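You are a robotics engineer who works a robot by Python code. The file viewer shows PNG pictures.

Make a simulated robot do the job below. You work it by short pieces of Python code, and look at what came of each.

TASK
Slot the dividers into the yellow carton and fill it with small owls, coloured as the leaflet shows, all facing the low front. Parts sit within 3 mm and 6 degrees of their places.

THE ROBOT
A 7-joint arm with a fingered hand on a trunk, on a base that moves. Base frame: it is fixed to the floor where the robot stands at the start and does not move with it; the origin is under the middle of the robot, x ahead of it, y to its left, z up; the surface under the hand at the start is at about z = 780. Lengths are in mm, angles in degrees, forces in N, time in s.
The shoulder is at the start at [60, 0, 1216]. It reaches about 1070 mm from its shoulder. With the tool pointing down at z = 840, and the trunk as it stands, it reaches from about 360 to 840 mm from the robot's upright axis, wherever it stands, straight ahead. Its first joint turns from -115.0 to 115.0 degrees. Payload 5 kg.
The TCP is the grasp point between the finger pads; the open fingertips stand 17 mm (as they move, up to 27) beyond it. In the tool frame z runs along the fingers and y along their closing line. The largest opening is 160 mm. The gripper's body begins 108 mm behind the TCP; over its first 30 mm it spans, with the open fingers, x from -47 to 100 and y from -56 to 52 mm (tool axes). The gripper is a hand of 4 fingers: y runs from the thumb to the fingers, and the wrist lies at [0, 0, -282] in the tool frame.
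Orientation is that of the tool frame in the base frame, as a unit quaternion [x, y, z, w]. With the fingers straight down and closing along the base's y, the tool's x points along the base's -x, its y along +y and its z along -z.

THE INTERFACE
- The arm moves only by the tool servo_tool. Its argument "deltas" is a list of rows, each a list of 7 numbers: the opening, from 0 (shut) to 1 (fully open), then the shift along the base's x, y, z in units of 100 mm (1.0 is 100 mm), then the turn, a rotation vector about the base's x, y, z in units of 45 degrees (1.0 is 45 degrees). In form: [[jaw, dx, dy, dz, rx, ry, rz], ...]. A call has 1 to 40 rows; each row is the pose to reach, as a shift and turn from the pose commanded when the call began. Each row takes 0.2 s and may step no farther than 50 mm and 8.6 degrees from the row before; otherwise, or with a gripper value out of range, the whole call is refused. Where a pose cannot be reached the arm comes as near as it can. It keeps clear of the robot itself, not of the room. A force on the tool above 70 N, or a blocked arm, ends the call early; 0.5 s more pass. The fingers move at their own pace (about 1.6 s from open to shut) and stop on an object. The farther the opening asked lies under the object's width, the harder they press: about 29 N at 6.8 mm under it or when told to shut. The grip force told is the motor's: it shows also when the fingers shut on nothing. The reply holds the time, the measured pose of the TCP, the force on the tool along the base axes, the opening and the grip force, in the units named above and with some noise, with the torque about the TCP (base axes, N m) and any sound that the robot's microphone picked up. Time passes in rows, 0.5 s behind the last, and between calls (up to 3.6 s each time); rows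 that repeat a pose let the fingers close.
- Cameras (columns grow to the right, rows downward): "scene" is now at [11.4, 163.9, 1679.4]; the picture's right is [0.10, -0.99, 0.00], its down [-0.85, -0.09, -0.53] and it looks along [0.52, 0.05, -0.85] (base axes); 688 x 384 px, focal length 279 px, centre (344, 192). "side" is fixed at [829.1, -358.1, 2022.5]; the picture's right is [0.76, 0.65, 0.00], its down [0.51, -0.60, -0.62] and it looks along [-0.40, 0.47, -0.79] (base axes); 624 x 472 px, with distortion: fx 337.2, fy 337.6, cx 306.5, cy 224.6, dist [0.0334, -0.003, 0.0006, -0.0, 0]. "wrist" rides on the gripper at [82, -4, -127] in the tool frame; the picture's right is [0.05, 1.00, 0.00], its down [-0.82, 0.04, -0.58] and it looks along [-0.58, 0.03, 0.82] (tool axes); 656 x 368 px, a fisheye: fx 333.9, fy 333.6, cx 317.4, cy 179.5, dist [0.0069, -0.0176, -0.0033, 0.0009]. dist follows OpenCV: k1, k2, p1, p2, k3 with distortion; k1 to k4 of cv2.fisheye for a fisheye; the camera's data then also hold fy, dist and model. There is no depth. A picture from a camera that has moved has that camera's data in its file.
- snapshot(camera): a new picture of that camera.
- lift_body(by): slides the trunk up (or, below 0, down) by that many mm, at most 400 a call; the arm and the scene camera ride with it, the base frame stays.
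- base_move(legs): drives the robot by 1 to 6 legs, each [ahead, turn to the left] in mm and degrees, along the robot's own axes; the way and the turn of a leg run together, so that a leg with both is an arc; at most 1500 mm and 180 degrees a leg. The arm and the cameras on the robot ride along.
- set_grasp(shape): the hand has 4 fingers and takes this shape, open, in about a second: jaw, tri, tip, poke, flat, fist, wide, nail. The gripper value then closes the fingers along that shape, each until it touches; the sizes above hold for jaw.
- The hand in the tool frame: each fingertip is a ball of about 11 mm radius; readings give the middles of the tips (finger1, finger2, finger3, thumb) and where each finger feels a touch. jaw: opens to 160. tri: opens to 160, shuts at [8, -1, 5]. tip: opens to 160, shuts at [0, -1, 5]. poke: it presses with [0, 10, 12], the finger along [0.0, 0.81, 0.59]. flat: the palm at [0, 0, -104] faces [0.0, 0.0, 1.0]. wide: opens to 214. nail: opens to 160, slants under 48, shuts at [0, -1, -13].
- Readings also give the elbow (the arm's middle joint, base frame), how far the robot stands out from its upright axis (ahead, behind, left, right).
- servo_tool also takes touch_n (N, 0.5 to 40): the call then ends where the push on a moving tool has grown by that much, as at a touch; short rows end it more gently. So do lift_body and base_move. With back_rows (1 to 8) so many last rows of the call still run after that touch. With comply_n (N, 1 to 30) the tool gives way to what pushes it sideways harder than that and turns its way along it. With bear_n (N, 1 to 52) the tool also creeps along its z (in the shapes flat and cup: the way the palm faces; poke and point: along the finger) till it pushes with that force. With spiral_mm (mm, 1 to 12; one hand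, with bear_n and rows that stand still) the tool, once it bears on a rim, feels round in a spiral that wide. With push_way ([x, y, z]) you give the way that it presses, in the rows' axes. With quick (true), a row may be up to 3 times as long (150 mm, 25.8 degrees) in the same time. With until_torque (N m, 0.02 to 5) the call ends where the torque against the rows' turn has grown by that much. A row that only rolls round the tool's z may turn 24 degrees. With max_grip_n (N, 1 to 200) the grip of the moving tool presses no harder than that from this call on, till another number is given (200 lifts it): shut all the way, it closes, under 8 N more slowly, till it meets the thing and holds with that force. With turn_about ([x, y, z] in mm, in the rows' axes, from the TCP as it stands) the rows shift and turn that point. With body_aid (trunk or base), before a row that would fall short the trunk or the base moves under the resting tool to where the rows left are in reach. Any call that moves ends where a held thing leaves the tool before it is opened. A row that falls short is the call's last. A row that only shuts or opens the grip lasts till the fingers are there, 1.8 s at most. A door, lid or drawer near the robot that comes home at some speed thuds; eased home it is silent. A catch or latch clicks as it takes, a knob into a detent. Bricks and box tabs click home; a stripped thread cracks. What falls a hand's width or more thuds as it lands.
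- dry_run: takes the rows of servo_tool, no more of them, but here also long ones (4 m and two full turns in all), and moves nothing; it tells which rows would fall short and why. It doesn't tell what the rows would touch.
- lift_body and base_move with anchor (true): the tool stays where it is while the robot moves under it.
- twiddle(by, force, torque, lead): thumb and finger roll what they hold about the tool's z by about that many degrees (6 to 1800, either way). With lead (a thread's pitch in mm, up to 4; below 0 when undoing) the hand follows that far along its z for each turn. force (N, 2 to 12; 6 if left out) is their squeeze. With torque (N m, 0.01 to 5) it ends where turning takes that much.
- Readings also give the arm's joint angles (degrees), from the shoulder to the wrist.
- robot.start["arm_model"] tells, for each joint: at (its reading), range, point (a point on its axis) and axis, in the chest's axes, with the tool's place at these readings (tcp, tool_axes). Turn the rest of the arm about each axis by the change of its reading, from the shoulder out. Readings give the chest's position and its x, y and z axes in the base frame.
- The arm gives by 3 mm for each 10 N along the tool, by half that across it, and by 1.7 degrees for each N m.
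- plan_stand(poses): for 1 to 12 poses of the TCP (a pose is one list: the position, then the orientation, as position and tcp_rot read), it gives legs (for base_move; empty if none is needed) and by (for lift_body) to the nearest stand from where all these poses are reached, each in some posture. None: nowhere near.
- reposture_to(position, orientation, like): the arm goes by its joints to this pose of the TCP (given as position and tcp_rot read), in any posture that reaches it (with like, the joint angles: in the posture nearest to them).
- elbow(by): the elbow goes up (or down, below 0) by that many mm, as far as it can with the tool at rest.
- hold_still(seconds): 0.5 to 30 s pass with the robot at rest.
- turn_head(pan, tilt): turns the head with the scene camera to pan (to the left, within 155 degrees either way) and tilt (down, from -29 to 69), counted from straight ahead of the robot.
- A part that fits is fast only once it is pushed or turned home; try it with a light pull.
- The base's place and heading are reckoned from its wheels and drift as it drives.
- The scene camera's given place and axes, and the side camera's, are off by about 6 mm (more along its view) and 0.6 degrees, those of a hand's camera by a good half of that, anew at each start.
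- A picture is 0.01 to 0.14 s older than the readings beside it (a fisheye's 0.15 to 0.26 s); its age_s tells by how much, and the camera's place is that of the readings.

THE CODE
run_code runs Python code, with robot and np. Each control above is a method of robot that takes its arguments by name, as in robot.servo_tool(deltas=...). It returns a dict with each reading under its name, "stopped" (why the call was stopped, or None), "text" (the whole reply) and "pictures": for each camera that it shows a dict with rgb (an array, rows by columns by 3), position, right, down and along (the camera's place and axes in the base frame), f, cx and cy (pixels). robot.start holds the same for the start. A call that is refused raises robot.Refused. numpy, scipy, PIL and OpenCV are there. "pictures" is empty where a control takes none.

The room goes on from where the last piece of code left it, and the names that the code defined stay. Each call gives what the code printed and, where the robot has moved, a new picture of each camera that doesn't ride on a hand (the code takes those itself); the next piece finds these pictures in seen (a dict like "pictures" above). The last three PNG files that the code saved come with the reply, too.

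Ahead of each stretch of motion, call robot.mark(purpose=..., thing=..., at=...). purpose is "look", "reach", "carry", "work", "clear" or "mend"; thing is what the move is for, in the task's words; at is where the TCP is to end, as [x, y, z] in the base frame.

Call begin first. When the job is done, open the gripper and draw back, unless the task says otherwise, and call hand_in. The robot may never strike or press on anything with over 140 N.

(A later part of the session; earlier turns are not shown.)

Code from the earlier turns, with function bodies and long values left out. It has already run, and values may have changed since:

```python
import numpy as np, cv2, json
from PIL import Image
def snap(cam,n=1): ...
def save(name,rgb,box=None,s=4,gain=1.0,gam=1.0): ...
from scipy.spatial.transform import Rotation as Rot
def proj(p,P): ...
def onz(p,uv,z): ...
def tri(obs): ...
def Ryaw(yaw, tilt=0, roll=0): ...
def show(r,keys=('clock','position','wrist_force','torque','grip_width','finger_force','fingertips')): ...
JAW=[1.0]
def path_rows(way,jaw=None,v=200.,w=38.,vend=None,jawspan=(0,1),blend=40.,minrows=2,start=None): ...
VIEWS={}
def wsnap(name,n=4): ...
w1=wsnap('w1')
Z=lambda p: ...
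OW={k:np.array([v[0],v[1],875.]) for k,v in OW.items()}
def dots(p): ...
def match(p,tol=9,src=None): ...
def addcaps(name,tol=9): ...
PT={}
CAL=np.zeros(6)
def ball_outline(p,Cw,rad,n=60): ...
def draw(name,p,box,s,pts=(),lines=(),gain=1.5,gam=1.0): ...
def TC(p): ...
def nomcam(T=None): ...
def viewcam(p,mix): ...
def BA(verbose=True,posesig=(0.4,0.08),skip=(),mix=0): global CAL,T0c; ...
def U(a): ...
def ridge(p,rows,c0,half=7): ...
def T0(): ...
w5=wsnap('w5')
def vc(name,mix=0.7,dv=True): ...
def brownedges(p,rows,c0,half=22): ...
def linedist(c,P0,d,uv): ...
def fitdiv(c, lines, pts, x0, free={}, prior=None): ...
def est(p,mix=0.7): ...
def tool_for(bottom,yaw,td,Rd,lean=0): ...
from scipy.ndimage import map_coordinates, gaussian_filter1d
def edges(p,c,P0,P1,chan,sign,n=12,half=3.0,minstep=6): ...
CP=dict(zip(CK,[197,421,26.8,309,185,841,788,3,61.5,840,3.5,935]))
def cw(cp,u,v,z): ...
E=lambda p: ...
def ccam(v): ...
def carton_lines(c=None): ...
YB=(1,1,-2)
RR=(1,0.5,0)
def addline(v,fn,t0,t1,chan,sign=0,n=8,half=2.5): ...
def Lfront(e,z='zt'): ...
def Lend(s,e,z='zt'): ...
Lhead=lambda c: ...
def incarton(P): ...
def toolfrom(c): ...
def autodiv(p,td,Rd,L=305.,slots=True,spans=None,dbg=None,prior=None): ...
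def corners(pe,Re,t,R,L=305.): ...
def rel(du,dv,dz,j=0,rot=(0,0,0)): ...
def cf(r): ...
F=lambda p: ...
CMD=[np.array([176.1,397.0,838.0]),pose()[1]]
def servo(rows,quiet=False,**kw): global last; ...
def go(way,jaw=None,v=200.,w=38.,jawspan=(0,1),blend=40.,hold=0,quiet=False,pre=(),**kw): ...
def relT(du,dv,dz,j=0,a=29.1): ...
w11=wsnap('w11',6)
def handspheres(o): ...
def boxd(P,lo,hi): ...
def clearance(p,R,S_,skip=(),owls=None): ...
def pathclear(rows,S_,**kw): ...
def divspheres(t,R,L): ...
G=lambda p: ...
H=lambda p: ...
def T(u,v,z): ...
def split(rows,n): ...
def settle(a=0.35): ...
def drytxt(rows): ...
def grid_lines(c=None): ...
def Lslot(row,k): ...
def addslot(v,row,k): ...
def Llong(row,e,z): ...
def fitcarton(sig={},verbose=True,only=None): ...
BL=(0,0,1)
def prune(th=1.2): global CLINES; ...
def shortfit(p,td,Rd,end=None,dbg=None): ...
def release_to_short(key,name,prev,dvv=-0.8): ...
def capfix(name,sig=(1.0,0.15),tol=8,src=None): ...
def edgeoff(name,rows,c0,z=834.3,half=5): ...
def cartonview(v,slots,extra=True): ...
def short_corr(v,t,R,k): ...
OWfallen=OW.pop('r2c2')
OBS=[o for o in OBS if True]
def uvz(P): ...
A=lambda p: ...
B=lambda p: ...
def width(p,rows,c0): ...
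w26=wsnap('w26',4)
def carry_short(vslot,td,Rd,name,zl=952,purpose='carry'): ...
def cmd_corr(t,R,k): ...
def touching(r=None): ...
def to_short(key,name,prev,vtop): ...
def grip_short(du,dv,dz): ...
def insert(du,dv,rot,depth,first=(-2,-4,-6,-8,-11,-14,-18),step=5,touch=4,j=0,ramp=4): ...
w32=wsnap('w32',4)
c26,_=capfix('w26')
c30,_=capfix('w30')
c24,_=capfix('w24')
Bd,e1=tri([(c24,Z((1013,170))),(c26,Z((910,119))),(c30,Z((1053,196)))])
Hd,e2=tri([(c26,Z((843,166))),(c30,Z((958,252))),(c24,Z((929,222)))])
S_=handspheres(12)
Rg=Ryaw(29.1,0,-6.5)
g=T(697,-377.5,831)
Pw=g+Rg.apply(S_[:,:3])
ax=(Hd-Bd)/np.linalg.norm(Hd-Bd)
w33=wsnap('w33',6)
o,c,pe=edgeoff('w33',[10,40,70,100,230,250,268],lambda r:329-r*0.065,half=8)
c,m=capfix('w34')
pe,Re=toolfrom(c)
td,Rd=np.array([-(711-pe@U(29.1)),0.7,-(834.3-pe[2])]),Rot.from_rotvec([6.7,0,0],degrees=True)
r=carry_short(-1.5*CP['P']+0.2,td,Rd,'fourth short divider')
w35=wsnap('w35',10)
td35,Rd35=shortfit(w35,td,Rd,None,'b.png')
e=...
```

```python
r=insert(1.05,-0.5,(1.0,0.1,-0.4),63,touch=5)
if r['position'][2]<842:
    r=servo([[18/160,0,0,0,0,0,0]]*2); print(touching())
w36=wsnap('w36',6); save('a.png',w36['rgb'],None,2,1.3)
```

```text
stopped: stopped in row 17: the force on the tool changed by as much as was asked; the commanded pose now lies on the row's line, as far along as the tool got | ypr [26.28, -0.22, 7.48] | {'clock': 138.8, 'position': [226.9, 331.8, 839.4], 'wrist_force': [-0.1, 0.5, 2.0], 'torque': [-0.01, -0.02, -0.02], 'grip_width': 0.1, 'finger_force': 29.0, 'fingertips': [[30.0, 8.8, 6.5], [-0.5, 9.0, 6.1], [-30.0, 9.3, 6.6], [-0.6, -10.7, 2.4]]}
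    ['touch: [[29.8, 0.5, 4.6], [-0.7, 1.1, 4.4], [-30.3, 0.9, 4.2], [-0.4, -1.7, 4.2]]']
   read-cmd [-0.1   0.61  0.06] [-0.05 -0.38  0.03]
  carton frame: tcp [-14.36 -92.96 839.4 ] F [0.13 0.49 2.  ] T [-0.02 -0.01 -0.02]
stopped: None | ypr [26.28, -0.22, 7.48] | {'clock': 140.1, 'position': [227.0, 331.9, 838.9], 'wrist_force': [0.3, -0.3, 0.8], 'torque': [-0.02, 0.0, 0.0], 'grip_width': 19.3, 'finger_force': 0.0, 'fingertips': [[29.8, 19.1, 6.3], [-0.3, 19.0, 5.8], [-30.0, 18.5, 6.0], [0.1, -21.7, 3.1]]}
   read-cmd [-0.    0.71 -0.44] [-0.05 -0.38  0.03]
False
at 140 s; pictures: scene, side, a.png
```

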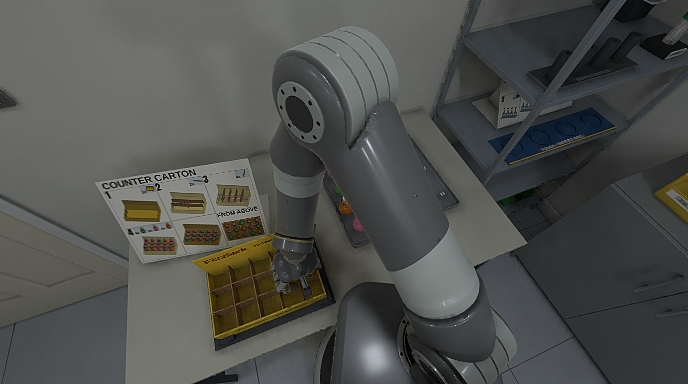

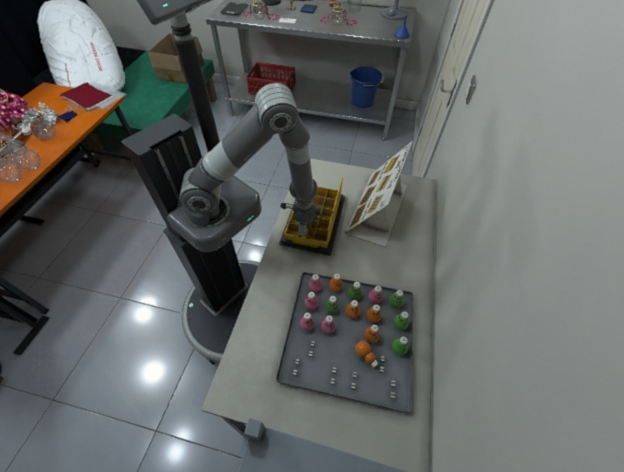

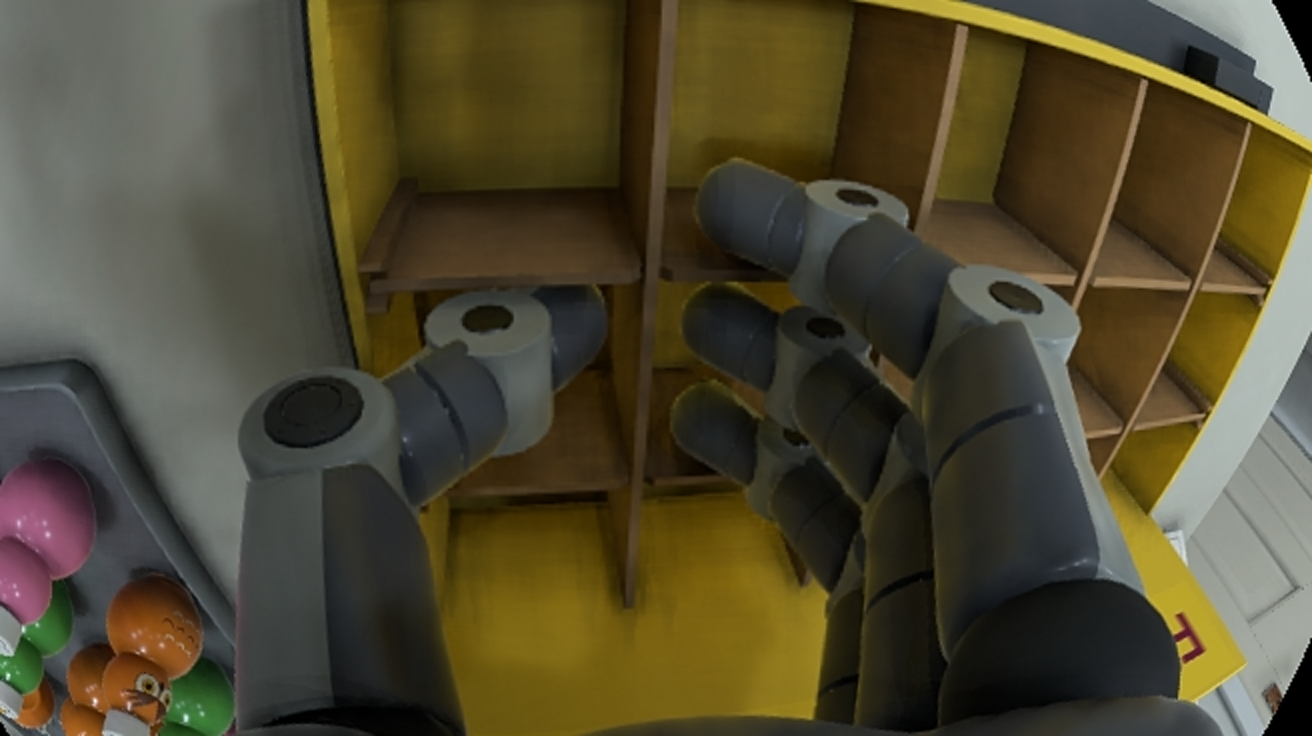

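```python
BA(False,mix=0.7)
for k in OW:
    if k in PT: OW[k]=PT[k].copy()
print({k:v for k,v in OW.items()}, [k for k in OW if k not in PT])
OM=dict(rb=25.5,zb=-66.,rh=17.,zh=-32.,rc=11.5,z0=-18.,z1=-3.)
def circ(C_,r,n=48,R=None):
    t=np.linspace(0,2*np.pi,n); P=np.c_[r*np.cos(t),r*np.sin(t),0*t]
    return C_+(P if R is None else R.apply(P))
def owl_lines(c,X,R=None,m=None):
    m=m or OM; up=np.array([0,0,1.]) if R is None else R.apply([0,0,1.])
    cl=lambda a:np.vstack([a,a[:1]])
    return [cl(ball_outline(c,X+up*m['zb'],m['rb'])),cl(ball_outline(c,X+up*m['zh'],m['rh'])),proj(c,circ(X+up*m['z0'],m['rc'],R=R)),proj(c,circ(X+up*m['z1'],m['rc'],R=R))]
a=draw(None,w5,(405,0,595,110),7,lines=owl_lines(vc('w5'),OW['r2c1']),gain=1.5)
b=draw(None,w11,(465,0,655,115),7,lines=owl_lines(vc('w11'),OW['r2c1']),gain=1.5)
Image.fromarray(np.vstack([a,b])).save('a.png')
```

```text
cost 34.9 CAL [-2.87 -0.49 -0.31  0.31  0.47 -0.05] sd [0.41 0.37 0.75 0.09 0.09 0.11]
finger res [ 0.06 -0.03] [0.35 0.64]
w0 30 rms 0.3 dv [-0.01  0.03 -0.51 -0.05  0.01 -0.02] []
w1 24 rms 0.27 dv [ 0.11 -0.22  0.74  0.09  0.03 -0.  ] []
w10 4 rms 0.08 dv [ 0.21 -0.02 -0.15  0.02  0.03 -0.02] []
w11 3 rms 0.13 dv [-0.    0.28  0.55 -0.01 -0.04 -0.01] []
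w14 3 rms 0.07 dv [ 0.11  0.41 -0.1  -0.05  0.04  0.05] []
w15 2 rms 0.09 dv [ 0.33 -0.16 -0.58  0.01  0.11 -0.02] []
w18 4 rms 0.07 dv [-0.22  0.22  0.11 -0.02 -0.03  0.02] []
w3 15 rms 0.15 dv [-0.37  0.18  0.05 -0.02 -0.04  0.05] []
w4 12 rms 0.14 dv [ 0.16  0.09 -0.27 -0.02 -0.01  0.04] []
w5 5 rms 0.05 dv [-0.28 -0.24  0.1   0.02 -0.06  0.01] []
w6 4 rms 0.08 dv [-0.16 -0.74  0.15  0.05 -0.01 -0.08] []
{'r0c0': array([432.42, 150.13, 875.  ]), 'r0c1': array([493.99, 208.32, 874.74]), 'r0c2': array([573.48, 229.53, 874.79]), 'r0c3': array([643.39, 268.38, 874.75]), 'r0c4': array([710., 308., 875.]), 'r1c0': array([471.4 ,  84.55, 874.71]), 'r1c1': array([541.04, 123.42, 874.69]), 'r1c2': array([610.83, 162.04, 874.8 ]), 'r1c3': array([680.6 , 200.87, 874.74]), 'r1c4': array([769.3, 244.7, 875. ]), 'r2c0': array([512.74,  12.96, 874.69]), 'r2c1': array([578.42,  56.  , 874.71]), 'r2c3': array([718.03, 133.35, 874.73]), 'r2c4': array([814.96, 163.66, 874.73])} ['r0c0', 'r0c4', 'r1c4']
at 140 s; pictures: a.png
```

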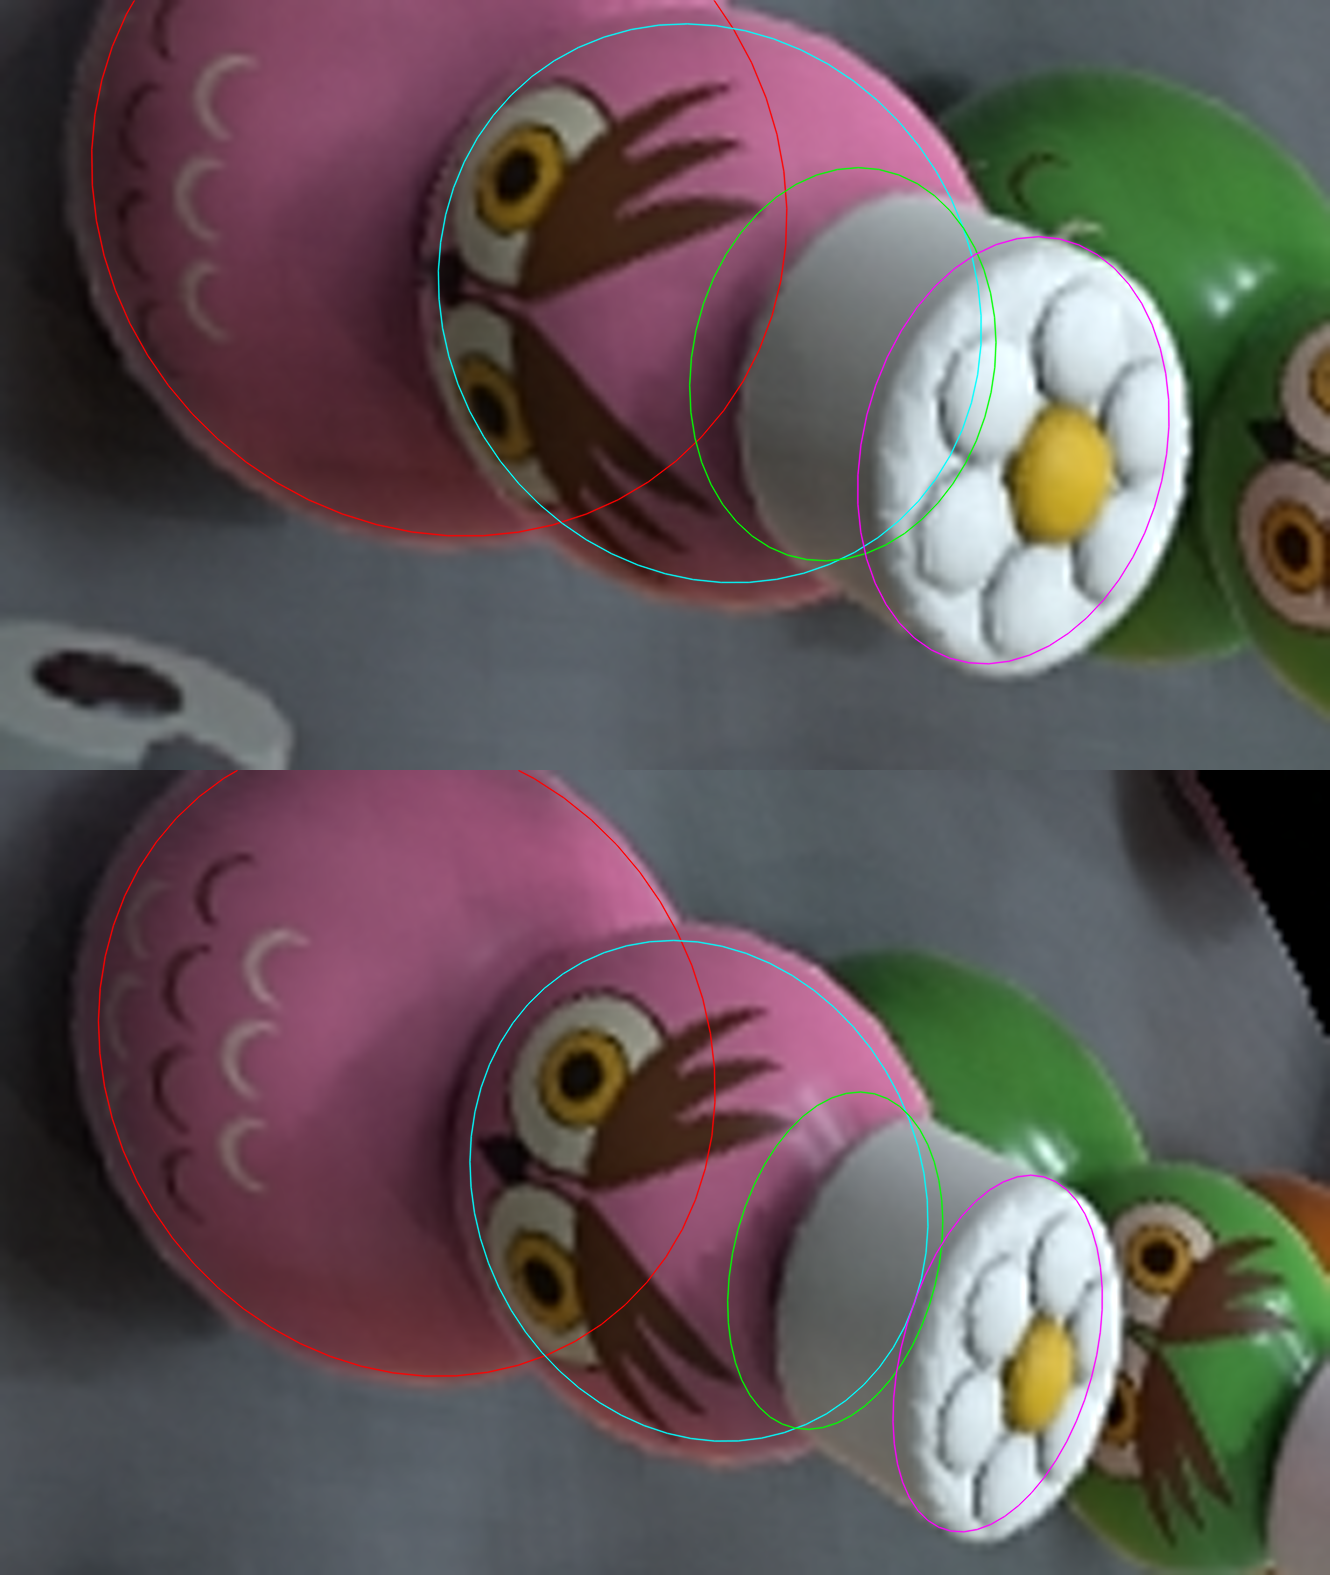

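```python
OM=dict(rb=27.,zb=-66.5,rh=18.3,zh=-31.5,rc=11.4,z0=-13.5,z1=-1.7)
# the three caps seen in one view only
for k,v in [('r0c0','w1')]: OW[k]=onz(vc(v),match(w1,12)[k][:2],874.7)[0]
c,_=capfix('w26'); d=dots(w26); 
for k in('r0c4','r1c4'):
    e=np.linalg.norm(d[:,:2]-proj(c,OW[k])[0],axis=1); print(k,e.min()); 
    if e.min()<8: OW[k]=onz(c,d[e.argmin(),:2],874.7)[0]
print(OW['r0c0'],OW['r0c4'],OW['r1c4'])
def samp(p,uv):
    a=np.asarray(p['rgb'],float); return np.stack([map_coordinates(a[...,k],[uv[:,1],uv[:,0]],order=1,mode='constant',cval=np.nan) for k in range(3)],1)
AZ=np.arange(0,360,2.); EL=np.arange(60,-32,-2.)
def occl(c,P,spheres):
    """is the sight line to each point blocked by one of the spheres"""
    o=c['position']; D_=P-o; L=np.linalg.norm(D_,axis=1); D_=D_/L[:,None]; out=np.zeros(len(P),bool)
    for s in spheres:
        q=s[:3]-o; t=D_@q; out|=(t>0)&(t<L-0.5)&((q@q-t*t)<s[3]**2)
    return out
def owlspheres(X,R=None,cap_only=False):
    up=np.array([0,0,1.]) if R is None else R.apply([0,0,1.])
    s=[np.r_[X+up*z,12.] for z in(-9,-5)]
    return s if cap_only else s+[np.r_[X+up*OM['zh'],OM['rh']],np.r_[X+up*OM['zb'],OM['rb']]]
def unwrap(p,c,X,R=None,block=()):
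    R=R or Rot.identity(); A_,E_=np.meshgrid(np.radians(AZ),np.radians(EL))
    N=R.apply(np.stack([np.cos(E_)*np.cos(A_),np.cos(E_)*np.sin(A_),np.sin(E_)],-1).reshape(-1,3))
    P=X+R.apply([0,0,OM['zh']])+OM['rh']*N; V=c['position']-P; dist=np.linalg.norm(V,axis=1); cosv=(V*N).sum(1)/dist
    col=samp(p,proj(c,P)); bad=(cosv<0.22)|occl(c,P,list(block)+owlspheres(X,R,True)); col[bad]=np.nan
    return col.reshape(len(EL),len(AZ),3),np.where(bad,0,cosv).reshape(len(EL),len(AZ))
def handblock(p):
    S_=handspheres(float(p['tips'][1,1]-p['tips'][3,1]-24)); S_=S_[(S_[:,2]>-112)]
    return list(np.c_[p['tcp']+p['R'].apply(S_[:,:3]),S_[:,3]+1])
def capmap(p,c,X,R=None,n=73,half=13.):
    R=R or Rot.identity(); g=np.linspace(-half,half,n); xx,yy=np.meshgrid(g,-g)
    return samp(p,proj(c,X+R.apply(np.c_[xx.ravel(),yy.ravel(),np.full(xx.size,-0.8)]))).reshape(n,n,3)
def petal(p,c,X,R=None):
    R=R or Rot.identity(); t=np.radians(np.arange(0,360,3.)); z=0
    for r_ in np.arange(5,9.6,0.5):
        v=samp(p,proj(c,X+R.apply(np.c_[r_*np.cos(t),r_*np.sin(t),0*t-0.9]))).mean(1); v=v/np.mean(v); z=z+np.mean(v*np.exp(6j*t))
    return (np.degrees(np.angle(z))/6)%60,abs(z)/10   # azimuth of a petal's middle
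TV=['w0','w1','w3','w4','w5','w10','w14','w18','w24','w26','w33']
CAMS={v:capfix(v)[0] for v in TV}
rowsim=[]; UW={}
for k,X in OW.items():
    best=[]
    for v in TV:
        p=VIEWS[v]; c=CAMS[v]; blk=handblock(p)+[s for kk,Y in OW.items() if kk!=k for s in owlspheres(Y)]
        if v in('w0','w1','w3','w4','w5','w10','w14','w18'): blk+=owlspheres(OWfallen)
        uv=proj(c,X)[0]
        if not(-20<uv[0]<680 and -20<uv[1]<390): continue
        col,wt=unwrap(p,c,X,block=blk); wt=wt*np.isfinite(col[...,0])/np.linalg.norm(c['position']-X)
        best.append((v,col,wt))
    UW[k]=best
    Wt=np.array([b[2] for b in best])**6; Cl=np.nan_to_num(np.array([b[1] for b in best]))
    im=(Cl*Wt[...,None]).sum(0)/np.maximum(Wt.sum(0),1e-40)[...,None]
    im=np.clip(cv2.resize(im*1.6,None,fx=3.6,fy=3.2,interpolation=cv2.INTER_CUBIC),0,255).astype(np.uint8)
    for a in range(0,360,30): cv2.putText(im,str(a),(int(a/2*3.6)+2,12),0,0.35,(255,255,255),1); cv2.line(im,(int(a/2*3.6)+1,0),(int(a/2*3.6)+1,18),(255,255,0),1)
    cv2.putText(im,k,(5,140),0,0.6,(255,255,255),2); rowsim.append(im)
Image.fromarray(np.hstack([np.vstack(rowsim[:7]),np.vstack(rowsim[7:])])).save('a.png')
```

```text
r0c4 56.23723160872518
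r1c4 1.8222081201890783
[434.   151.97 874.7 ] [710. 308. 875.] [771.21 244.3  874.7 ]
at 140 s; pictures: a.png
```

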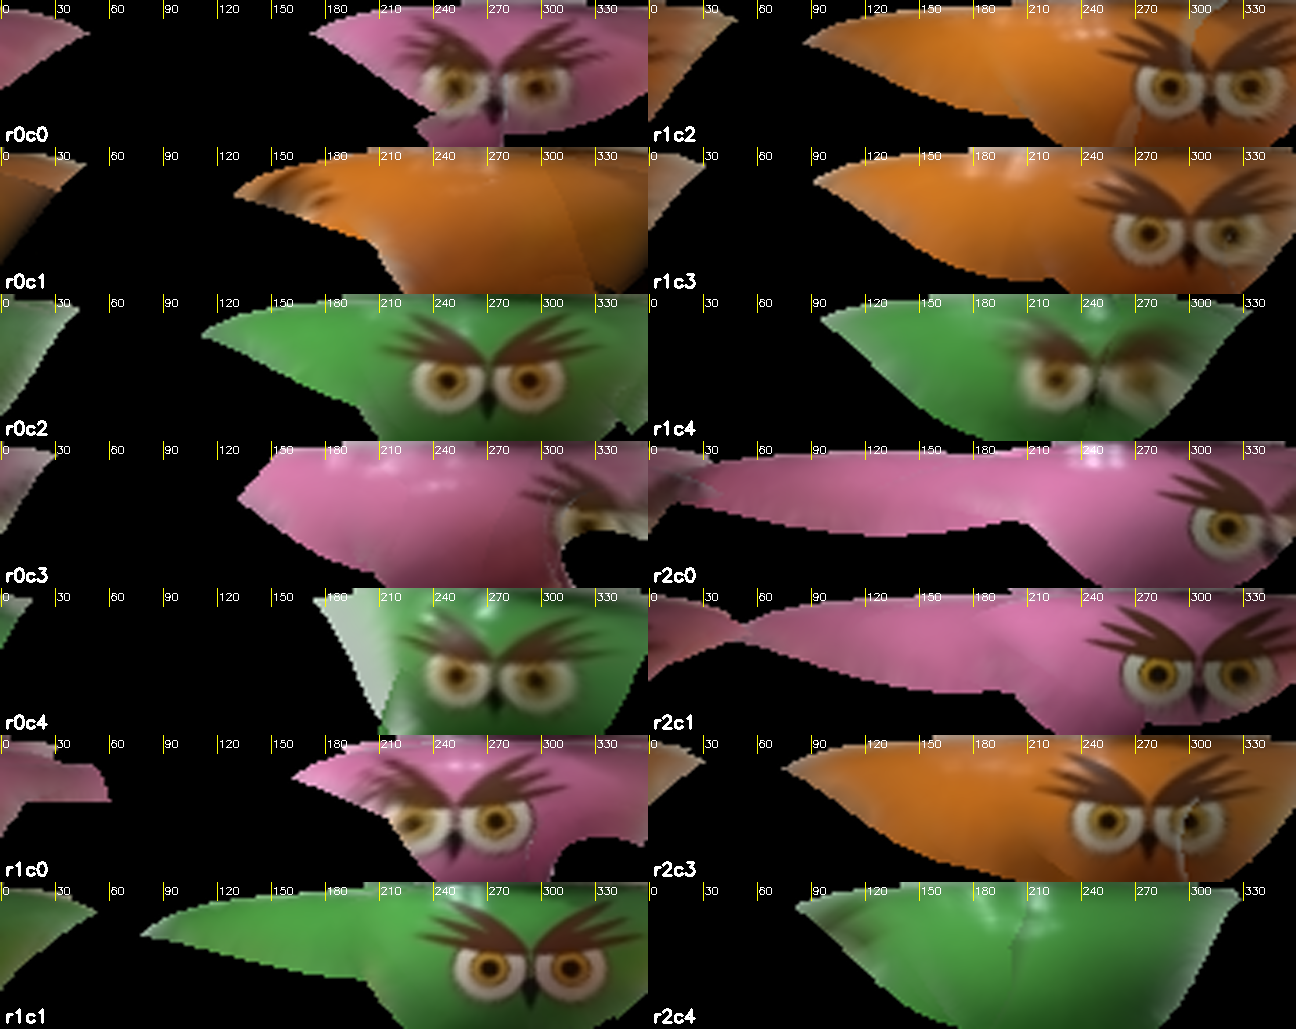

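```python
FACE=dict(r0c0=273.6,r0c1=124,r0c2=270.6,r0c3=348.5,r0c4=274.5,r1c0=251.7,r1c1=294,r1c2=311.7,r1c3=300,r1c4=248.3,r2c0=343.6,r2c1=305,r2c3=277.2,r2c4=70)
COL=dict(r0c0='P',r0c1='O',r0c2='G',r0c3='P',r0c4='G',r1c0='P',r1c1='G',r1c2='O',r1c3='O',r1c4='G',r2c0='P',r2c1='P',r2c2='O',r2c3='O',r2c4='G')
ims=[]
for k,X in OW.items():
    s=k+' face%%60=%.1f :'%(FACE[k]%60); bi=None
    for v in TV:
        p=VIEWS[v]; c=CAMS[v]; d=dots(p); uv=proj(c,X)[0]
        if not len(d): continue
        e=np.linalg.norm(d[:,:2]-uv,axis=1)
        if e.min()>5 or not(15<uv[0]<640 and 15<uv[1]<355): continue
        Xv=onz(c,d[e.argmin(),:2],X[2])[0]; ph,am=petal(p,c,Xv); V=c['position']-X; el=np.degrees(np.arcsin(V[2]/np.linalg.norm(V)))
        s+=' %s %.1f (a%.3f el%d)'%(v,(ph-FACE[k]+30)%60-30,am,el)
        q=np.sin(np.radians(el))/np.linalg.norm(V)
        if bi is None or q>bi[0]: bi=(q,capmap(p,c,Xv))
    print(s)
    if bi:
        im=np.clip(cv2.resize(np.nan_to_num(bi[1])*1.3,None,fx=3,fy=3),0,255).astype(np.uint8); a=np.radians(FACE[k]); cv2.line(im,(109,109),(int(109+108*np.cos(a)),int(109-108*np.sin(a))),(255,0,0),1); cv2.putText(im,k,(2,14),0,0.5,(0,0,255),1); ims.append(im)
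while len(ims)%5: ims.append(0*ims[0])
Image.fromarray(np.vstack([np.hstack(ims[i:i+5]) for i in range(0,len(ims),5)])).save('a.png')
```

```text
r0c0 face%60=33.6 : w1 -28.0 (a0.023 el47)
r0c1 face%60=4.0 : w0 -22.9 (a0.029 el65) w1 -18.3 (a0.028 el42)
r0c2 face%60=30.6 : w0 28.9 (a0.030 el57) w3 -28.8 (a0.010 el30) w4 0.4 (a0.010 el21)
r0c3 face%60=48.5 : w3 -29.3 (a0.012 el27) w4 -1.0 (a0.006 el19) w5 22.6 (a0.003 el15)
r0c4 face%60=34.5 :
r1c0 face%60=11.7 : w1 -27.6 (a0.033 el60)
r1c1 face%60=54.0 : w0 -29.6 (a0.029 el72) w3 28.5 (a0.020 el43) w4 10.1 (a0.006 el31) w14 5.1 (a0.010 el18) w18 1.8 (a0.009 el21)
r1c2 face%60=11.7 : w0 28.0 (a0.022 el59) w3 28.3 (a0.018 el40) w4 28.8 (a0.008 el28) w5 11.4 (a0.001 el23) w10 -3.0 (a0.004 el24) w26 0.1 (a0.012 el32)
r1c3 face%60=0.0 : w0 29.2 (a0.023 el49) w1 29.8 (a0.016 el36) w26 10.8 (a0.002 el31) w33 0.4 (a0.017 el22)
r1c4 face%60=8.3 : w0 28.7 (a0.013 el40) w26 28.6 (a0.012 el28) w33 12.7 (a0.005 el19)
r2c0 face%60=43.6 : w0 28.9 (a0.034 el74) w1 28.5 (a0.031 el76) w14 3.8 (a0.005 el27) w18 22.9 (a0.007 el32)
r2c1 face%60=5.0 : w0 29.8 (a0.030 el67) w1 -29.7 (a0.033 el61) w4 29.9 (a0.026 el48) w5 28.6 (a0.017 el42) w10 27.8 (a0.014 el39) w14 10.6 (a0.004 el24) w18 22.0 (a0.011 el27)
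r2c3 face%60=37.2 : w0 -29.3 (a0.023 el48) w1 28.6 (a0.019 el39) w24 4.4 (a0.002 el26) w26 27.2 (a0.017 el39) w33 -27.8 (a0.003 el29)
r2c4 face%60=10.0 : w0 -25.4 (a0.015 el39) w1 -21.8 (a0.010 el31) w3 -17.3 (a0.012 el28)
at 140 s; pictures: a.png
```

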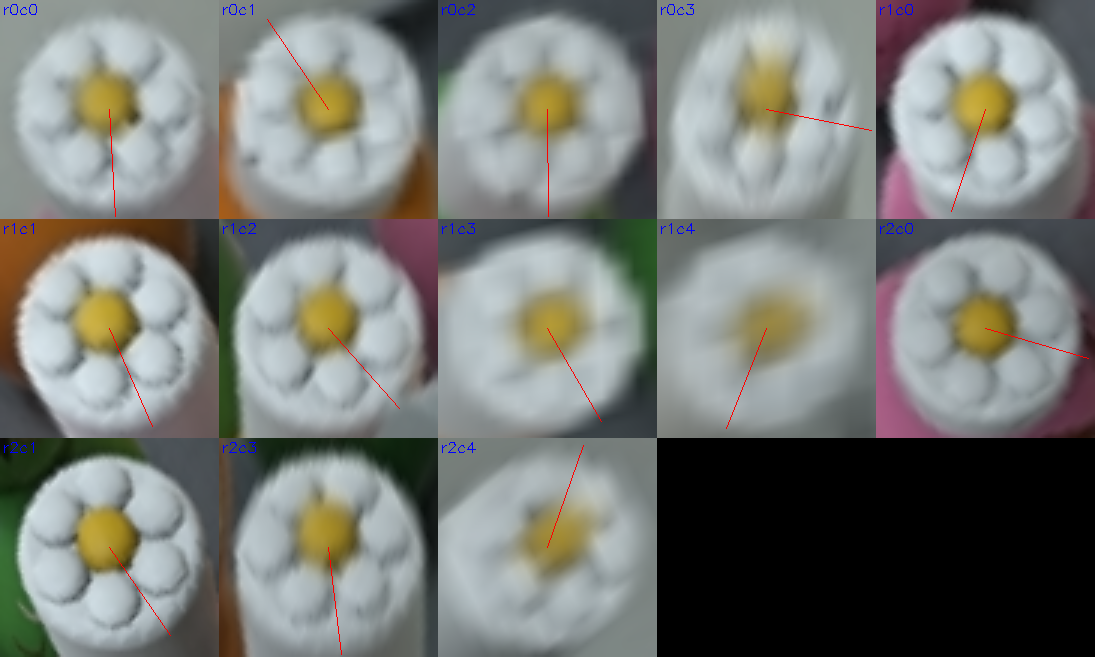

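```python
FACE.update(r0c1=131.5,r2c4=75.5,r0c0=274.5,r1c0=253,r1c2=310.5,r2c0=342.5,r0c2=270)
settle(0.4)
p=CMD[0].copy(); X=OW['r1c2']; Rg=Ryaw(FACE['r1c2']-360-10)
way=[(p+[0,0,62],CMD[1]),(cw(CP,10,-215,945),Ryaw(8,0,-5)),((X[0]-12,X[1]+4,975),Rg)]
rows=path_rows(way,30/160,v=230,w=38,blend=25,jawspan=(0.3,0.8),start=tuple(CMD)); pc=pathclear(rows,handspheres(30)); print(len(rows),pc,drytxt(rows))
assert pc['header'][0]>5 and pc['owl'][0]>15
robot.mark(purpose='reach',thing='orange owl',at=[X[0],X[1],872])
r=servo(rows)
r=robot.set_grasp(shape='tip'); last=r; JAW[0]=1.0; show(r); print(r['joint angles'])
w37=wsnap('w37',6); save('a.png',w37['rgb'],None,2,1.4)
sc=snap('scene',3); save('b.png',sc['rgb'],(305,70,445,230),7,1.6)
sd=snap('side',3); save('c.png',sd['rgb'],(290,240,430,390),7,1.4)
```

```text
17 {'header': (36.8, 5.7), 'walls': (9.1, 0.0), 'leaflet': (91.8, 0.0), 'owl': (68.5, 10.0)} every row is in reach
stopped: None | ypr [-59.49, 0.21, 0.14] | {'clock': 144.0, 'position': [599.5, 165.1, 974.4], 'wrist_force': [1.4, -0.6, -0.7], 'torque': [0.01, 0.01, -0.01], 'grip_width': 30.5, 'finger_force': 0.1, 'fingertips': [[30.3, 25.2, 7.2], [-0.5, 25.1, 6.2], [-30.0, 25.1, 6.0], [0.7, -26.7, 4.4]]}
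   read-cmd [ 0.67 -0.94 -0.6 ] [ 0.26 -0.01  0.01]
stopped: None | ypr [-59.23, 0.01, 0.26] | {'clock': 144.9, 'position': [599.1, 165.3, 974.6], 'wrist_force': [-0.5, 0.3, -0.2], 'torque': [-0.03, 0.0, 0.02], 'grip_width': 159.3, 'finger_force': 0.1, 'fingertips': [[29.7, 114.1, -6.6], [0.5, 89.2, 7.3], [-30.2, 121.9, -11.3], [0.2, -89.3, 5.7]]}
[-8.2, 36.2, 11.4, 99.6, -23.2, 52.3, -20.4]
at 145 s; pictures: scene, side, a.png, b.png, c.png
```

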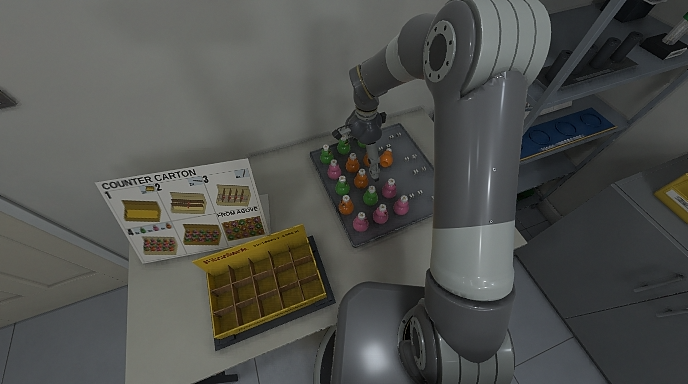

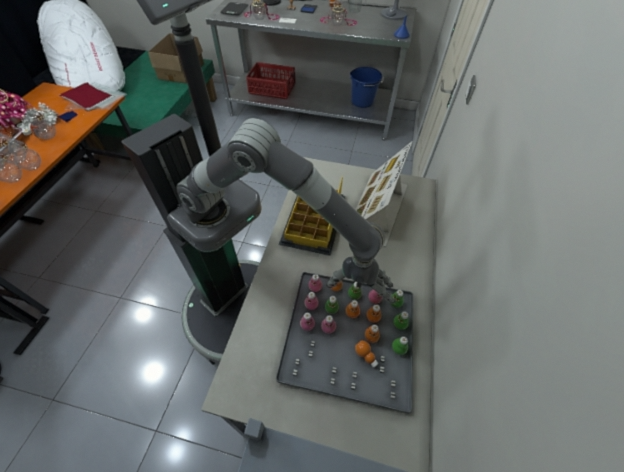

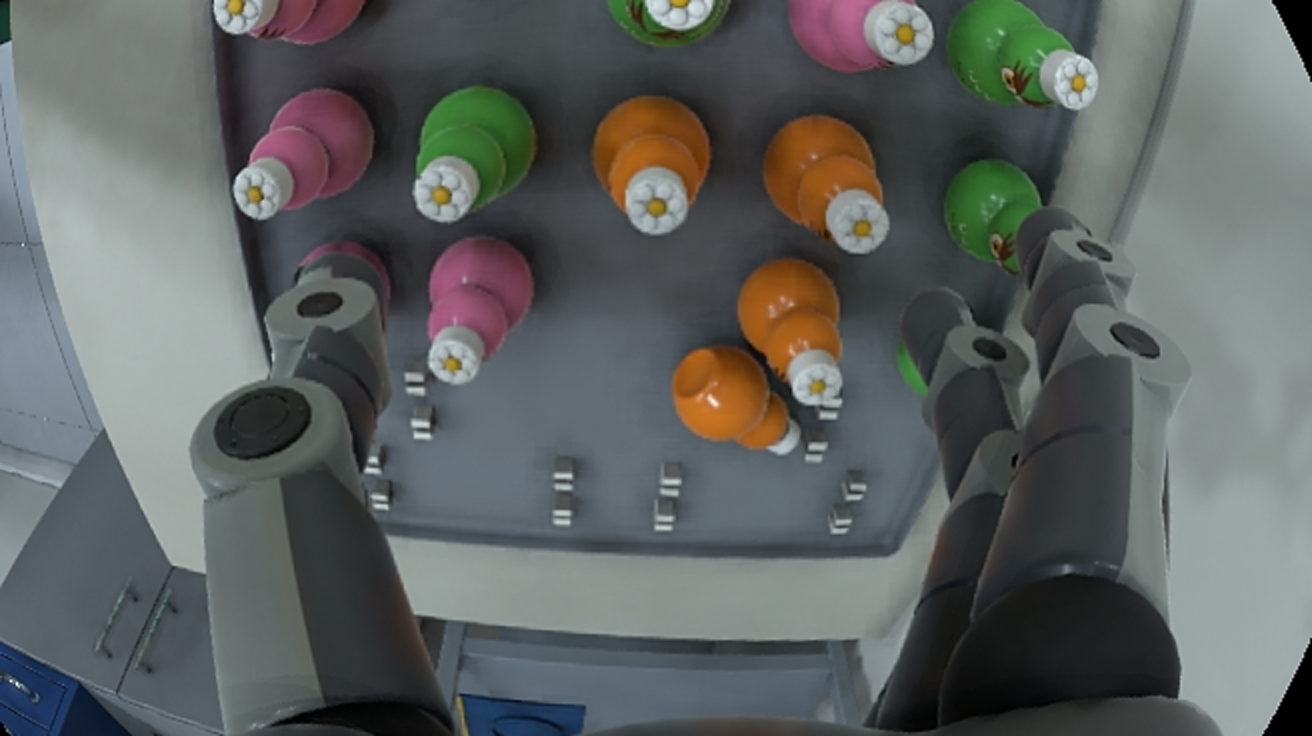

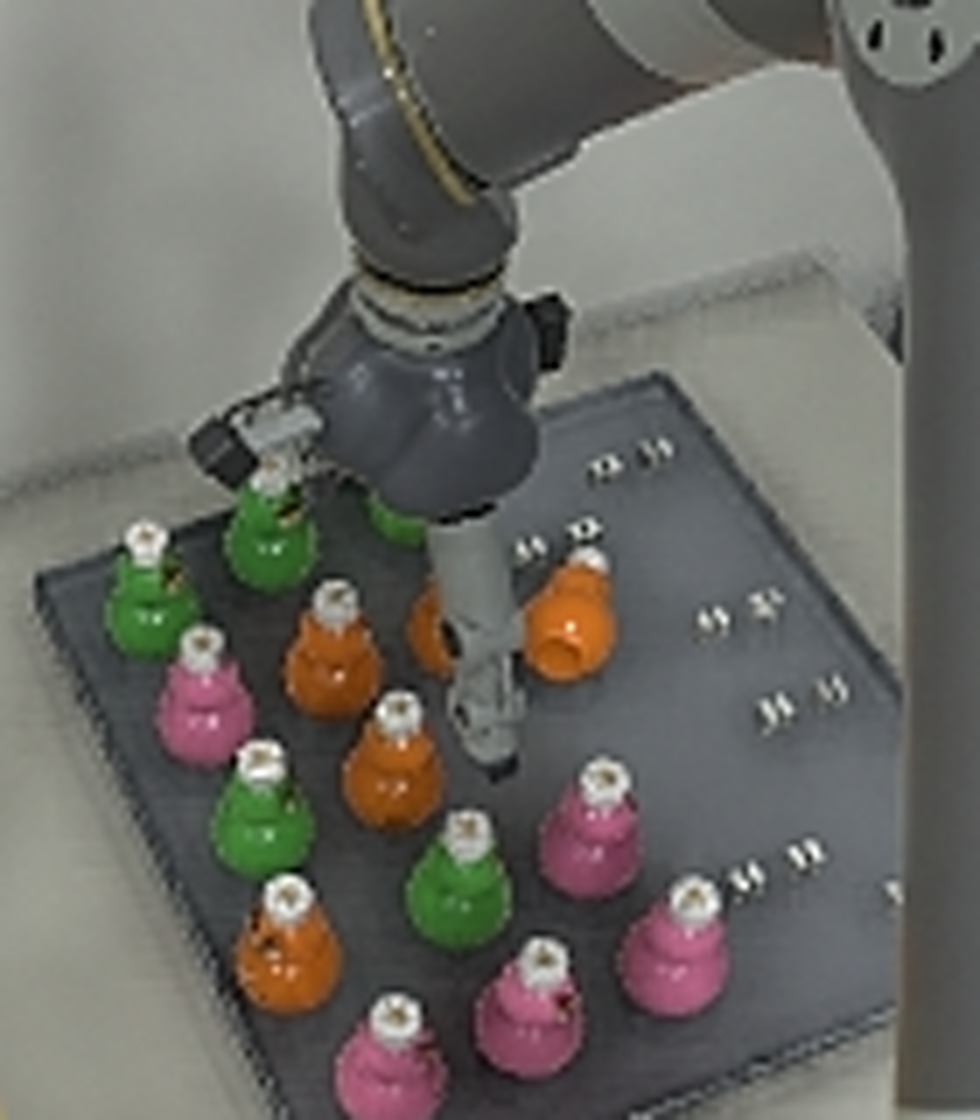

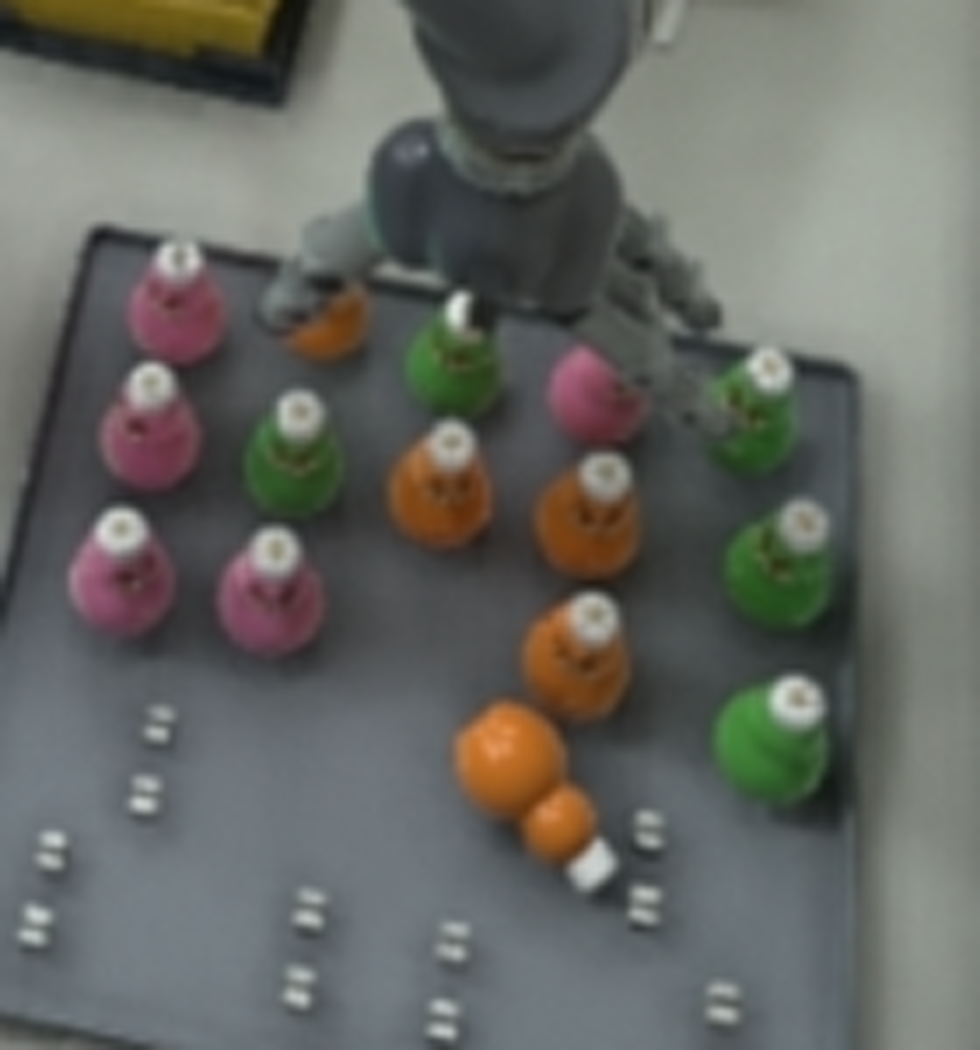

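```python
m=addcaps('w37',8); OBS.append(('w1','r0c0',match(w1,12)['r0c0'][:2],0.3)) if not any(o[0]=='w1' and o[1]=='r0c0' for o in OBS) else None
for v in('w26','w24','w33'): addcaps(v,6)
OBS=[o for o in OBS if o[1]!='r2c2' or o[0] in('w0','w1','w3','w4','w5','w6','w10','w11','w14','w15','w18')]
CALold=CAL.copy(); BA(False,mix=0.7); PT.pop('r2c2',None)
for k in OW:
    if k in PT: print(k,PT[k],PT[k]-OW[k]); OW[k]=PT[k].copy()
def tipspheres(o):
    S_=handspheres(o); keep=~((abs(abs(S_[:,0])-30)<0.1)&(S_[:,2]>-112)); S_=list(S_[keep])
    J=np.array([(124,-12),(104,-36),(80,-64),(42,-108)]); rs=[11,12,13,14]
    for x in(-30,30):
        for i in range(3):
            for t in np.linspace(0,1,7): S_.append([x,*(J[i]*(1-t)+J[i+1]*t),rs[i]*(1-t)+rs[i+1]*t])
    return np.array(S_,float)
PINCH=np.array([0,0,5.3]); ZP=-7.3
def grasp_pose(X,phi,psi,th,roll=-2.3):
    R=Ryaw(phi-psi,th,roll); return X+[0,0,ZP]-R.apply(PINCH),R
ZC=874.7+(CP['zf']-783.7)
def cell(i,j): return cw(CP,(1-i)*CP['P'],(2-j)*CP['P']+0.15,ZC)   # i: 0 back .. 2 front; j: 0 left .. 4 right
FRONT=CP['yaw']-180
for th in(0,5,10,15):
    print(th,[ (psi,round(clearance(*grasp_pose(cell(0,2),FRONT,psi,th),tipspheres(34),owls={'n':cell(0,1)})['header'],1),round(clearance(*grasp_pose(cell(0,2),FRONT,psi,th),tipspheres(34),owls={'n':cell(0,1)})['owl'],1)) for psi in(0,5,10,15,20,25)])
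```

```text
cost 57.4 CAL [-2.77 -0.59 -0.51  0.29  0.47 -0.13] sd [0.37 0.33 0.63 0.06 0.08 0.09]
finger res [-0.18  0.11] [0.39 0.61]
w0 31 rms 0.31 dv [-0.14 -0.12 -0.25 -0.03 -0.02 -0.05] []
w1 25 rms 0.27 dv [ 0.09 -0.36  0.86  0.1   0.03 -0.04] []
w10 4 rms 0.08 dv [ 0.28 -0.04 -0.22  0.02  0.03 -0.02] []
w11 3 rms 0.13 dv [ 0.07  0.27  0.47 -0.01 -0.03 -0.01] []
w14 3 rms 0.07 dv [ 0.13  0.49 -0.11 -0.05  0.04  0.06] []
w15 2 rms 0.09 dv [ 0.35 -0.07 -0.59  0.01  0.11 -0.01] []
w18 4 rms 0.09 dv [-0.24  0.27  0.08 -0.02 -0.02  0.03] []
w24 2 rms 0.06 dv [ 0.13 -0.14 -0.16  0.02  0.04 -0.03] []
w26 5 rms 0.09 dv [ 0.05  0.17 -0.11 -0.03  0.03  0.  ] []
w3 15 rms 0.15 dv [-0.29  0.09  0.04 -0.   -0.04  0.03] []
w33 3 rms 0.1 dv [-0.46 -0.01  0.54  0.01 -0.11 -0.01] []
w37 9 rms 0.49 dv [ 0.26  0.16 -0.22 -0.04  0.05  0.07] [('r0c2', [-0.2, -2.0])]
w4 12 rms 0.15 dv [ 0.22  0.04 -0.33 -0.01 -0.01  0.03] []
w5 5 rms 0.06 dv [-0.22 -0.3   0.04  0.03 -0.05  0.01] []
w6 4 rms 0.12 dv [-0.1  -0.79  0.1   0.05 -0.01 -0.08] []
r0c0 [433.99 150.78 875.1 ] [-0.01 -1.19  0.4 ]
r0c1 [493.6  207.63 875.  ] [-0.39 -0.69  0.26]
r0c2 [573.21 228.2  875.27] [-0.27 -1.32  0.48]
r0c3 [642.7  267.79 875.  ] [-0.7  -0.59  0.25]
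r1c0 [471.14  84.02 874.99] [-0.26 -0.53  0.28]
r1c1 [540.74 122.99 874.93] [-0.3  -0.43  0.24]
r1c2 [610.36 161.76 875.  ] [-0.47 -0.29  0.2 ]
r1c3 [680.04 200.69 874.96] [-0.56 -0.19  0.21]
r1c4 [770.47 244.32 875.01] [-0.75  0.02  0.31]
r2c0 [512.57  12.64 874.94] [-0.17 -0.31  0.24]
r2c1 [578.11  55.78 874.94] [-0.3  -0.22  0.23]
r2c3 [717.27 133.41 875.02] [-0.76  0.06  0.28]
r2c4 [814.21 163.59 875.01] [-0.75 -0.07  0.28]
0 [(0, -12.9, 3.5), (5, -5.2, 3.8), (10, 2.4, 4.6), (15, -1.2, 5.9), (20, -6.3, 7.7), (25, -11.3, 9.8)]
5 [(0, -9.3, 3.5), (5, 0.3, 3.6), (10, 8.3, 4.2), (15, 3.5, 5.3), (20, -1.8, 6.9), (25, -6.9, 8.9)]
10 [(0, -7.0, 3.5), (5, 3.8, 3.4), (10, 11.4, 3.7), (15, 8.1, 4.7), (20, 2.8, 6.1), (25, -2.5, 7.9)]
15 [(0, -4.6, 3.5), (5, 6.2, 3.1), (10, 11.4, 3.3), (15, 8.9, 4.0), (20, 6.4, 5.3), (25, 1.8, 7.0)]
at 145 s; pictures: none, as the robot has not moved
```

```python
KNOWN={'r0c4'}
c37=vc('w37'); d=dots(w37); e=np.linalg.norm(d[:,:2]-proj(c37,OW['r0c4'])[0],axis=1); print(e.min()); OW['r0c4']=onz(c37,d[e.argmin(),:2],875.)[0]; print(OW['r0c4'])
ZC=875.0+(CP['zf']-783.7)
for k,X in OW.items():
    d_=np.linalg.norm(d[:,:2]-proj(c37,X)[0],axis=1)
    pf=''
    if d_.min()<4 and 12<d[d_.argmin(),1]:
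        ph,am=petal(w37,c37,onz(c37,d[d_.argmin(),:2],875.)[0]); pf='petals say %+.1f (a %.3f)'%((ph+30-FACE[k]+30)%60-30,am)
    print(k,COL[k],[round(clearance(*grasp_pose(X,FACE[k],psi,th),tipspheres(34),skip=(k,))['owl'],1) for psi,th in[(10,10),(10,0),(25,0),(40,0),(-5,0)]],pf)
k='r1c2'; g,Rg=grasp_pose(OW[k],FACE[k],10,10)
rows=path_rows([(g+[0,0,50],Rg),(g+[0,0,26],Rg)],34/160,v=110,jawspan=(0,0.3),start=tuple(CMD)); print(len(rows))
rows+=[rows[-1]]*5
print(pathclear(rows,tipspheres(160)),pathclear(rows,tipspheres(34)))
r=servo(rows)
w38=wsnap('w38',6); save('a.png',w38['rgb'],None,2,1.4)
```

```text
2.9388530442906493
[712.18 306.76 875.  ]
r0c0 P [3.9, 7.3, 9.2, 8.8, 11.8] 
r0c1 O [24.6, 23.1, 21.9, 23.5, 21.6] 
r0c2 G [9.1, 10.7, 6.9, 13.6, 8.0] 
r0c3 P [30.4, 32.4, 25.1, 20.2, 27.9] petals say -0.3 (a 0.042)
r0c4 G [27.3, 30.1, 26.5, 22.4, 23.3] petals say -9.1 (a 0.040)
r1c0 P [10.7, 6.2, 15.5, 16.8, 12.1] petals say +0.2 (a 0.026)
r1c1 G [20.5, 16.0, 27.9, 32.9, 19.3] petals say +0.1 (a 0.023)
r1c2 O [19.3, 19.4, 20.2, 6.2, 15.9] petals say +1.4 (a 0.030)
r1c3 O [16.0, 14.2, 7.5, 8.9, 12.1] petals say -0.0 (a 0.032)
r1c4 G [20.7, 25.9, 17.4, 24.5, 32.9] 
r2c0 P [10.4, 5.5, 16.1, 18.3, 12.3] 
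r2c1 P [18.4, 19.2, 17.9, 30.9, 16.3] petals say -0.0 (a 0.018)
r2c3 O [16.8, 12.5, 28.9, 24.4, 14.1] petals say -1.8 (a 0.026)
r2c4 G [10.6, 6.2, 11.7, 19.3, 8.5] 
7
{'header': (248.4, 7.0), 'walls': (264.6, 12.0), 'leaflet': (222.4, 0.0), 'owl': (5.0, 12.0)} {'header': (248.4, 7.0), 'walls': (283.2, 7.0), 'leaflet': (222.4, 0.0), 'owl': (14.5, 7.0)}
stopped: None | ypr [-59.25, 9.84, 2.46] | {'clock': 147.8, 'position': [611.6, 160.2, 898.4], 'wrist_force': [-0.2, -0.3, -0.1], 'torque': [0.0, 0.0, -0.01], 'grip_width': 33.5, 'finger_force': 0.0, 'fingertips': [[29.8, 124.6, -14.7], [-0.2, 25.4, 5.4], [-29.8, 125.1, -15.6], [-0.2, -28.7, 4.0]]}
   read-cmd [ 0.95 -0.66 -0.52] [-0.05 -0.22  0.22]
at 148 s; pictures: scene, side, a.png
```

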